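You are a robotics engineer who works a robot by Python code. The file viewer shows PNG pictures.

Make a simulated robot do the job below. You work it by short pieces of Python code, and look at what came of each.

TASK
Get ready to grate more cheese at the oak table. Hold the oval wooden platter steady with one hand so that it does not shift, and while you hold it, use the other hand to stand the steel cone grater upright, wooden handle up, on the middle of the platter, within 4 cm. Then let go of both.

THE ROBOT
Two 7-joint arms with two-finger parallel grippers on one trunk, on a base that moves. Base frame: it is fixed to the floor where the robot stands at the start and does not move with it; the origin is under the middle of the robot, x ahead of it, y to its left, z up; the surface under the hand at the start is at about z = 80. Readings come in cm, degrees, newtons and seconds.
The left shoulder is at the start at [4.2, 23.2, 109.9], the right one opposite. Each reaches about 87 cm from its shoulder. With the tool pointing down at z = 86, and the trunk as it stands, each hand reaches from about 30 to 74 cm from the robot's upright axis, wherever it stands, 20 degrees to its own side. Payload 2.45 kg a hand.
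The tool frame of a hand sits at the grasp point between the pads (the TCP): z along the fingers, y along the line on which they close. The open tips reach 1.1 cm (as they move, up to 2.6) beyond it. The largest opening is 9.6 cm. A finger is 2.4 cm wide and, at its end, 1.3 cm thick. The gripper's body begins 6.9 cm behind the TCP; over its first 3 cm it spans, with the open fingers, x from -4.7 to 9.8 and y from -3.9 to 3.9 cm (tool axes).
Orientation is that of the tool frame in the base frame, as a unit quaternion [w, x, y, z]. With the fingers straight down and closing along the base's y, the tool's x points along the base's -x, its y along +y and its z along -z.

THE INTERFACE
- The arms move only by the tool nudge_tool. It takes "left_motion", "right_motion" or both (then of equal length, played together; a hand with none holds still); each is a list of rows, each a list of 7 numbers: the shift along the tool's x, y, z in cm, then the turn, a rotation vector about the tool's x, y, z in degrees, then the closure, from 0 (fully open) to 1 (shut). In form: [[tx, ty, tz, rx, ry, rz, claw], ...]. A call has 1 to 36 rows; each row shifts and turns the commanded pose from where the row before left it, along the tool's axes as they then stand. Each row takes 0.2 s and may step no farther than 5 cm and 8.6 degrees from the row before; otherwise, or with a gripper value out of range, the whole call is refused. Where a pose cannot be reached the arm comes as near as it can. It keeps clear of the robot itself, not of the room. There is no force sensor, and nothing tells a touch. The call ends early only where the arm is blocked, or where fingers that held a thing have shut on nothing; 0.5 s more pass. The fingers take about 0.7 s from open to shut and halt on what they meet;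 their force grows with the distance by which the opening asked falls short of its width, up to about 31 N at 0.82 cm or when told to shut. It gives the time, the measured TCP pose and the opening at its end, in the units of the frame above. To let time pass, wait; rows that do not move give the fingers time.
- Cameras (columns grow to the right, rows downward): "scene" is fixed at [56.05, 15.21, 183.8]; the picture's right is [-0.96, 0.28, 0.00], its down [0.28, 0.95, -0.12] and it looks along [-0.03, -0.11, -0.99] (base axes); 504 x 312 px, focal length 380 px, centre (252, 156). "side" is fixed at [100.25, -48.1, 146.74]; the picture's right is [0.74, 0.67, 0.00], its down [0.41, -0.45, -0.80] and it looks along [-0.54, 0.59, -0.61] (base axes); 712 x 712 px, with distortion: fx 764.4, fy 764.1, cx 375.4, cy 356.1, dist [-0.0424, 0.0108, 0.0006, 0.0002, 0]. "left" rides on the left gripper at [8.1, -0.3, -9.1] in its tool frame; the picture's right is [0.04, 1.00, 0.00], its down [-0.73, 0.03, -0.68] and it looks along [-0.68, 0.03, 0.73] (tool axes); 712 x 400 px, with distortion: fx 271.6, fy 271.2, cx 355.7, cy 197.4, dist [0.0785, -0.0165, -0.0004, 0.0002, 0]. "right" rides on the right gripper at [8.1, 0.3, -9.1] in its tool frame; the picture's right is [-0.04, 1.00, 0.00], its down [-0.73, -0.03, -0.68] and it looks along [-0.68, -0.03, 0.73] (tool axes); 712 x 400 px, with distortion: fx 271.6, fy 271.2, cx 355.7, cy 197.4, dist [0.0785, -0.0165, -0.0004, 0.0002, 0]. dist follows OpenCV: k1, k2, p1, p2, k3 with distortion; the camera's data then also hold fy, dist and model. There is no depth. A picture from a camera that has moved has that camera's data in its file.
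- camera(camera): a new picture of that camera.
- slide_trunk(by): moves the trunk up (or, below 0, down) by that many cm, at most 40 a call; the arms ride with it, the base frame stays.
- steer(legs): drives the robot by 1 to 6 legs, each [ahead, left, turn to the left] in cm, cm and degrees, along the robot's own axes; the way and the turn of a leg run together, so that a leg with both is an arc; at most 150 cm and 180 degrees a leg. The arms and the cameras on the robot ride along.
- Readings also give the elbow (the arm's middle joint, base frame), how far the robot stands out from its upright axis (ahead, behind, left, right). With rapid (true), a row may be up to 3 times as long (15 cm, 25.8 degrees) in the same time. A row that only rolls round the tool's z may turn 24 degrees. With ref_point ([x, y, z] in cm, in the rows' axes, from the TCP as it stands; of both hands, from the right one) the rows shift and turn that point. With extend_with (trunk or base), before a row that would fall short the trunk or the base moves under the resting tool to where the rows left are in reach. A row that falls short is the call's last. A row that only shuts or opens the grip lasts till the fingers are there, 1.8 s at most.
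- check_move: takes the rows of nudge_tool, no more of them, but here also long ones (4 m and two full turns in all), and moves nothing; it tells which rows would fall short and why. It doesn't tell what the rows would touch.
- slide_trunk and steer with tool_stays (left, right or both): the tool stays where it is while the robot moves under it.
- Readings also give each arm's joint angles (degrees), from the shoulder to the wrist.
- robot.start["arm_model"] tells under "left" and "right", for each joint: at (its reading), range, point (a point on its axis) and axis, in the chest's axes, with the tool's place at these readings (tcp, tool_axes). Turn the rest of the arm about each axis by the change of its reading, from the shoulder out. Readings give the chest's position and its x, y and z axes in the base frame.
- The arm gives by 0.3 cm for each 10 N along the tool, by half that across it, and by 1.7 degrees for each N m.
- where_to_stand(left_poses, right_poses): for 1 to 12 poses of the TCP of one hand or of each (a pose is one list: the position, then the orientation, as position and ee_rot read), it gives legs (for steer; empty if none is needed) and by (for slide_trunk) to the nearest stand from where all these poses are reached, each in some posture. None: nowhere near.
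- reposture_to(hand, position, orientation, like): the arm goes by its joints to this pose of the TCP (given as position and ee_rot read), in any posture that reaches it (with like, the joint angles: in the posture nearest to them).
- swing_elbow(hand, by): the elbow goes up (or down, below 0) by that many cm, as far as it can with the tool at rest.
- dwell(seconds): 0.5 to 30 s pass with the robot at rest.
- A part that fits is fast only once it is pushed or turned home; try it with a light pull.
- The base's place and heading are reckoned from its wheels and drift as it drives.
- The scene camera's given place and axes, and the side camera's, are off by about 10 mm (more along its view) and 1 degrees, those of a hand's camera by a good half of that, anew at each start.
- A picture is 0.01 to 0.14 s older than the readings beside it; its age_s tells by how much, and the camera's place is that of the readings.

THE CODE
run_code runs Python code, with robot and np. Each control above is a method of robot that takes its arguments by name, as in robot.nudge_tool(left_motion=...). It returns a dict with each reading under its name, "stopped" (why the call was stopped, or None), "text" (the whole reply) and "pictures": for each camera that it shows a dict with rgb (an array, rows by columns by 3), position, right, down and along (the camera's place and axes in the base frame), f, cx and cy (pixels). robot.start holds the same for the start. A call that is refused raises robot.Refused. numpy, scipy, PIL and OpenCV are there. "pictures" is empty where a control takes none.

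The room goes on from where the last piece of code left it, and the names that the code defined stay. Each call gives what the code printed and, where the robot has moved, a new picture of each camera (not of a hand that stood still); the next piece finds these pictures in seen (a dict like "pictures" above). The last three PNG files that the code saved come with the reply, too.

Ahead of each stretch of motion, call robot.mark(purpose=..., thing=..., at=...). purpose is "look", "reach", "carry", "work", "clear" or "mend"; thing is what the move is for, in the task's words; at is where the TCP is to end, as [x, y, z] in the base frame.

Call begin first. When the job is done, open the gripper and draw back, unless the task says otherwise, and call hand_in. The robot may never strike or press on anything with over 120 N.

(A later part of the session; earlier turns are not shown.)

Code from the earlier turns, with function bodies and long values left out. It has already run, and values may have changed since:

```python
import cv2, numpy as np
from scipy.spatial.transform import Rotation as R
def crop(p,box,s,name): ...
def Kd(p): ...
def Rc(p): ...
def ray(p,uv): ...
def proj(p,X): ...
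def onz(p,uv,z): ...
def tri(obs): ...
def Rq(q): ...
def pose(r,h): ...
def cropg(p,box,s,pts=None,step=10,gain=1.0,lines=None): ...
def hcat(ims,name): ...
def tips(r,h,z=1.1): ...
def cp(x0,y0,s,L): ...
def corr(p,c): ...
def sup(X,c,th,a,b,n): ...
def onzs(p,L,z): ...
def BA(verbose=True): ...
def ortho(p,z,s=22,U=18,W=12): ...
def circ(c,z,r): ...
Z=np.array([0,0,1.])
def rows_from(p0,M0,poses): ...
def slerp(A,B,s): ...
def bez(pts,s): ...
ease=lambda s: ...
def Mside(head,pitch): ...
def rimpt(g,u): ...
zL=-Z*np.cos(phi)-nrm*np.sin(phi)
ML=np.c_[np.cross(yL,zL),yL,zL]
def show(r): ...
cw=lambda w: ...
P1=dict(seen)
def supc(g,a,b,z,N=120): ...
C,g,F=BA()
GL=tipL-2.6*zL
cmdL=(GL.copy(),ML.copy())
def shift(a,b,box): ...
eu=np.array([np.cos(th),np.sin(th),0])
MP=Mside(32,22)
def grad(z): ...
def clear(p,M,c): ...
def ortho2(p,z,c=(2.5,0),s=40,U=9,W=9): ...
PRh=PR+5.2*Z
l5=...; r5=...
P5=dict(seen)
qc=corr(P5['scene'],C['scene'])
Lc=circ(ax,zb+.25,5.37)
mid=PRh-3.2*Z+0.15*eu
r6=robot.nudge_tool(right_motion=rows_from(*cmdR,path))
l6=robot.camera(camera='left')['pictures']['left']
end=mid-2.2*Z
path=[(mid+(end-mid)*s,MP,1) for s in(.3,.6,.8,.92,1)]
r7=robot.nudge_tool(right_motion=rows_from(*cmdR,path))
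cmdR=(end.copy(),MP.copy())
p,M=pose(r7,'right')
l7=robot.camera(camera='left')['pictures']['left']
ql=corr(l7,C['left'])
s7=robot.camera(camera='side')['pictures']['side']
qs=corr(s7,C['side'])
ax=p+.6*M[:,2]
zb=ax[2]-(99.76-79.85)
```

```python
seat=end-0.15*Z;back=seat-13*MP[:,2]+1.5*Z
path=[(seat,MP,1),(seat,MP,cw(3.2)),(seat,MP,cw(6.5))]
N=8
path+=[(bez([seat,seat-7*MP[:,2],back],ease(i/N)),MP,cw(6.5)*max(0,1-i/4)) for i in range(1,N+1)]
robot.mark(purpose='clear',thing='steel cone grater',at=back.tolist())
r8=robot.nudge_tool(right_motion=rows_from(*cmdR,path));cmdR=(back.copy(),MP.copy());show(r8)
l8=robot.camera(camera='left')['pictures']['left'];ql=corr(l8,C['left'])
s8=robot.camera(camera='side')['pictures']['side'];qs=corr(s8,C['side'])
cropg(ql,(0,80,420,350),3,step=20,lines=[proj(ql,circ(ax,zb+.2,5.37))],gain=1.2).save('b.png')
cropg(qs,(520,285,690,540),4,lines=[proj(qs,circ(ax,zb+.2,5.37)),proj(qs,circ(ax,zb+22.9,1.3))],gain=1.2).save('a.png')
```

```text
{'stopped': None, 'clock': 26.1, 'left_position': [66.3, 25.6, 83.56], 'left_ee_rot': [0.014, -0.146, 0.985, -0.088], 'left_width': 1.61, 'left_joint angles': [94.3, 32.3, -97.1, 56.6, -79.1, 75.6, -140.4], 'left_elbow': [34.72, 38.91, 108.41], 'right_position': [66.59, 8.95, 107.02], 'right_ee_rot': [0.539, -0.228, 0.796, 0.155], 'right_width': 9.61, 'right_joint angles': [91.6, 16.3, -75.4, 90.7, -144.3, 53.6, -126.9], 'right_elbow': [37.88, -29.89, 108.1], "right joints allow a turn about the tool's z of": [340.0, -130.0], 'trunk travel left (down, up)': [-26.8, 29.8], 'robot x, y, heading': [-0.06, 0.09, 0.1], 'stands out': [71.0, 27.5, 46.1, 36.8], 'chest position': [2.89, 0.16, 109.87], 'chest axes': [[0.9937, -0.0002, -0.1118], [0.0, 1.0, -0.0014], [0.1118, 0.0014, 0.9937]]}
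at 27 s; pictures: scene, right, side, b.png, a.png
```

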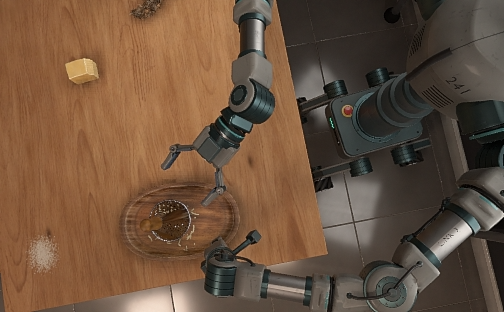

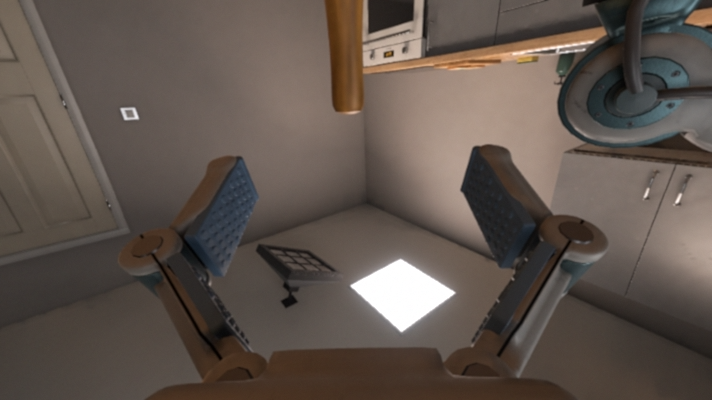

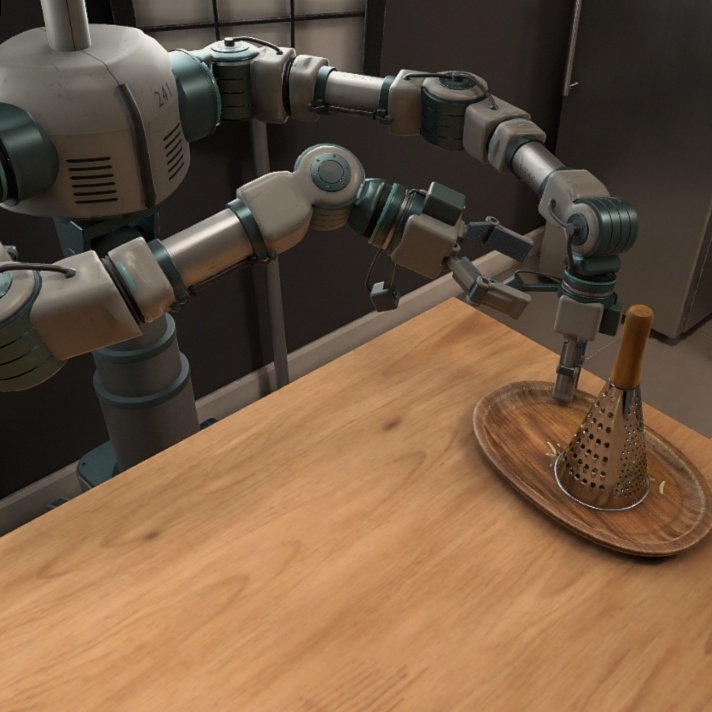

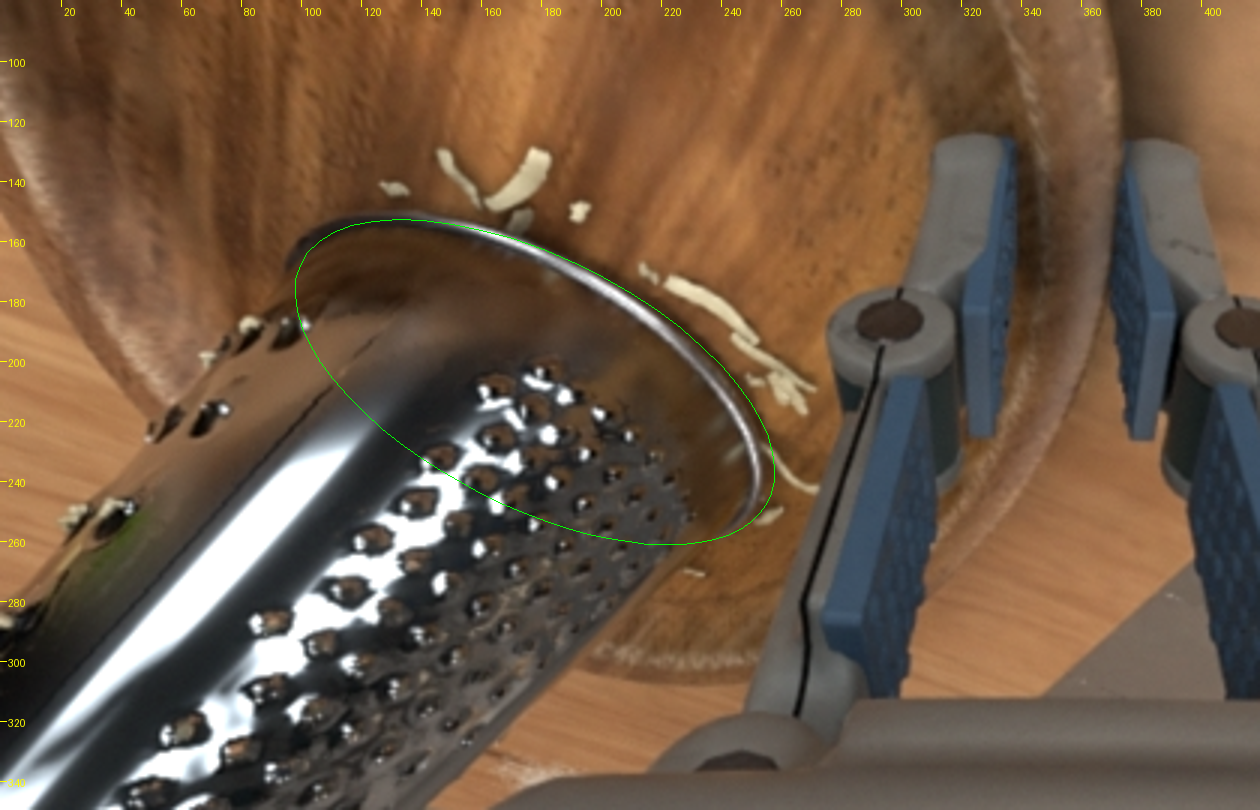

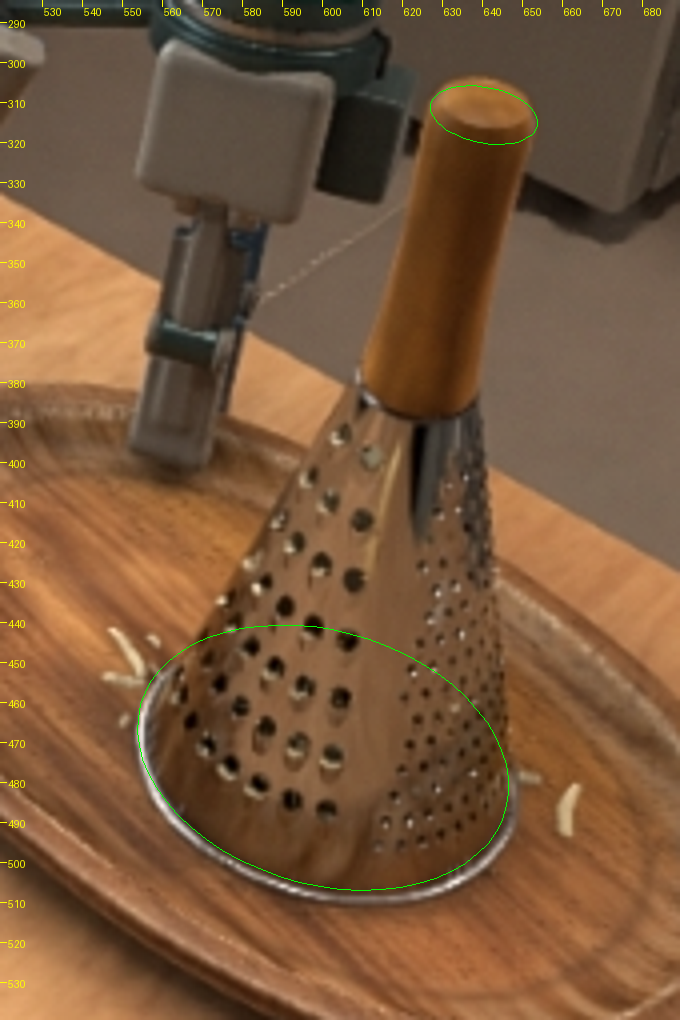

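```python
up=GL-13*zL+np.array([-4,3,0]);N=8
path=[(GL,ML,cw(4.0))]+[(bez([GL,GL-8*zL,up],ease(i/N)),ML,cw(4.0)*min(1,max(0,1-(i-1)/4))) for i in range(1,N+1)]
robot.mark(purpose='clear',thing='oval wooden platter',at=up.tolist())
r9=robot.nudge_tool(left_motion=rows_from(*cmdL,path));show(r9)
Pf={c:robot.camera(camera=c)['pictures'][c] for c in('scene','side','left')}
Q={c:corr(Pf[c],C[c]) for c in Pf}
print([shift(P1['side'],Pf['side'],box)[0] for box in((465,395,535,470),(672,497,712,560),(540,516,620,560))])
print('grater since release',shift(s8,Pf['side'],(600,380,650,470)))
hcat([cropg(Q['scene'],(110,170,250,275),7,lines=[proj(Q['scene'],supc(g,g[11],g[12],g[14])),proj(Q['scene'],circ((77.5,15.45),80.95,5.35)),proj(Q['scene'],circ((77.5,15.45),103.7,1.3))],gain=1.2),
cropg(Q['side'],(520,285,690,540),3,lines=[proj(Q['side'],circ((77.5,15.45),80.95,5.35)),proj(Q['side'],circ((77.5,15.45),103.7,1.3))],gain=1.2)],'a.png')
```

```text
{'stopped': None, 'clock': 30.4, 'left_position': [61.85, 30.65, 96.45], 'left_ee_rot': [0.014, -0.146, 0.985, -0.087], 'left_width': 9.6, 'left_joint angles': [105.8, 44.6, -93.8, 70.8, -77.4, 87.9, -136.7], 'left_elbow': [30.54, 45.46, 114.05], 'right_position': [66.59, 8.96, 107.02], 'right_ee_rot': [0.539, -0.228, 0.796, 0.155], 'right_width': 9.61, 'right_joint angles': [91.6, 16.3, -75.4, 90.7, -144.2, 53.5, -126.9], 'right_elbow': [37.78, -30.25, 107.91], "left joints allow a turn about the tool's z of": [30.0, -320.0], 'trunk travel left (down, up)': [-26.8, 29.8], 'robot x, y, heading': [-0.06, 0.09, 0.1], 'stands out': [71.0, 27.5, 52.1, 36.8], 'chest position': [2.85, 0.2, 109.87], 'chest axes': [[0.9938, -0.0002, -0.1115], [0.0, 1.0, -0.0018], [0.1115, 0.0018, 0.9938]]}
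[array([-1.12,  0.35], dtype=float32), array([-1.94,  1.14], dtype=float32), array([-1.34,  1.25], dtype=float32)]
grater since release (array([-0.05,  0.12], dtype=float32), 0.98)
at 32 s; pictures: scene, left, side, a.png
```

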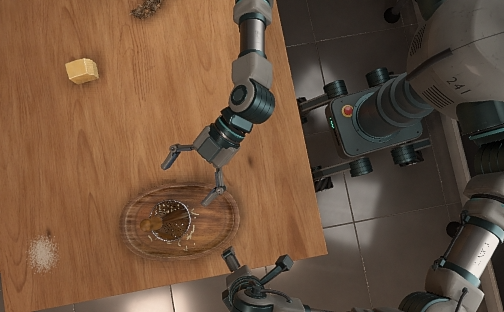

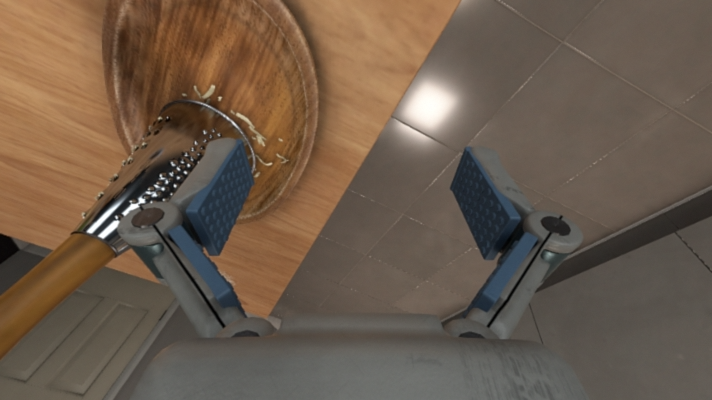

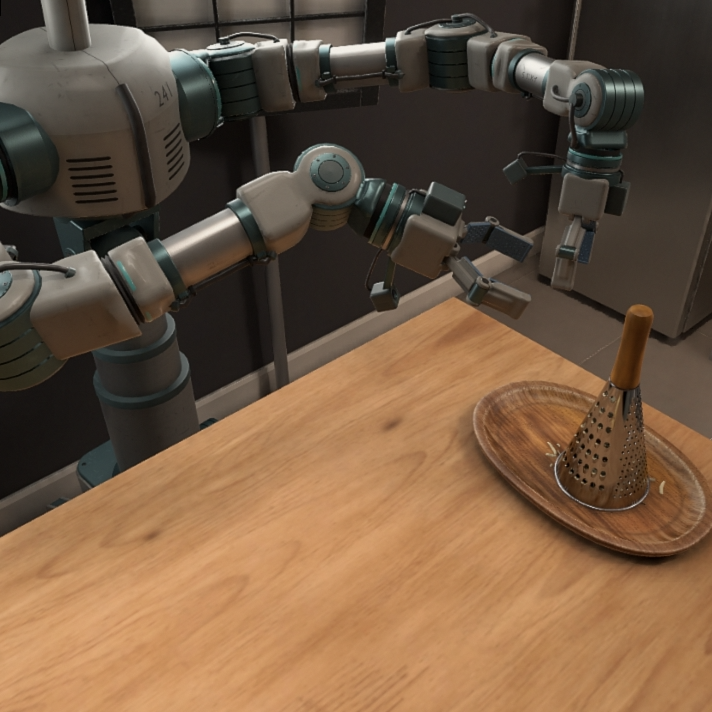

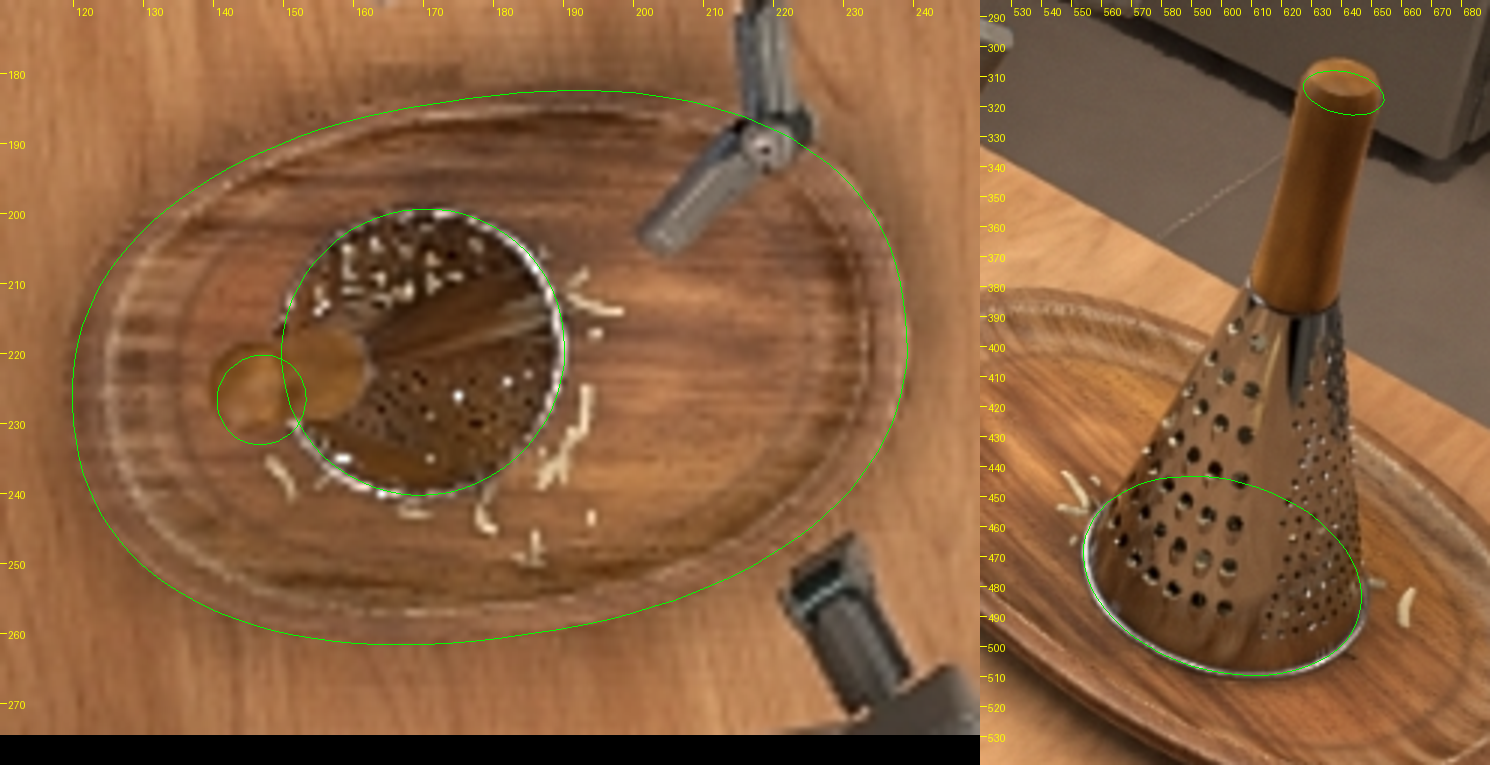

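Request:
hand_in()

```text
Handed in.
```

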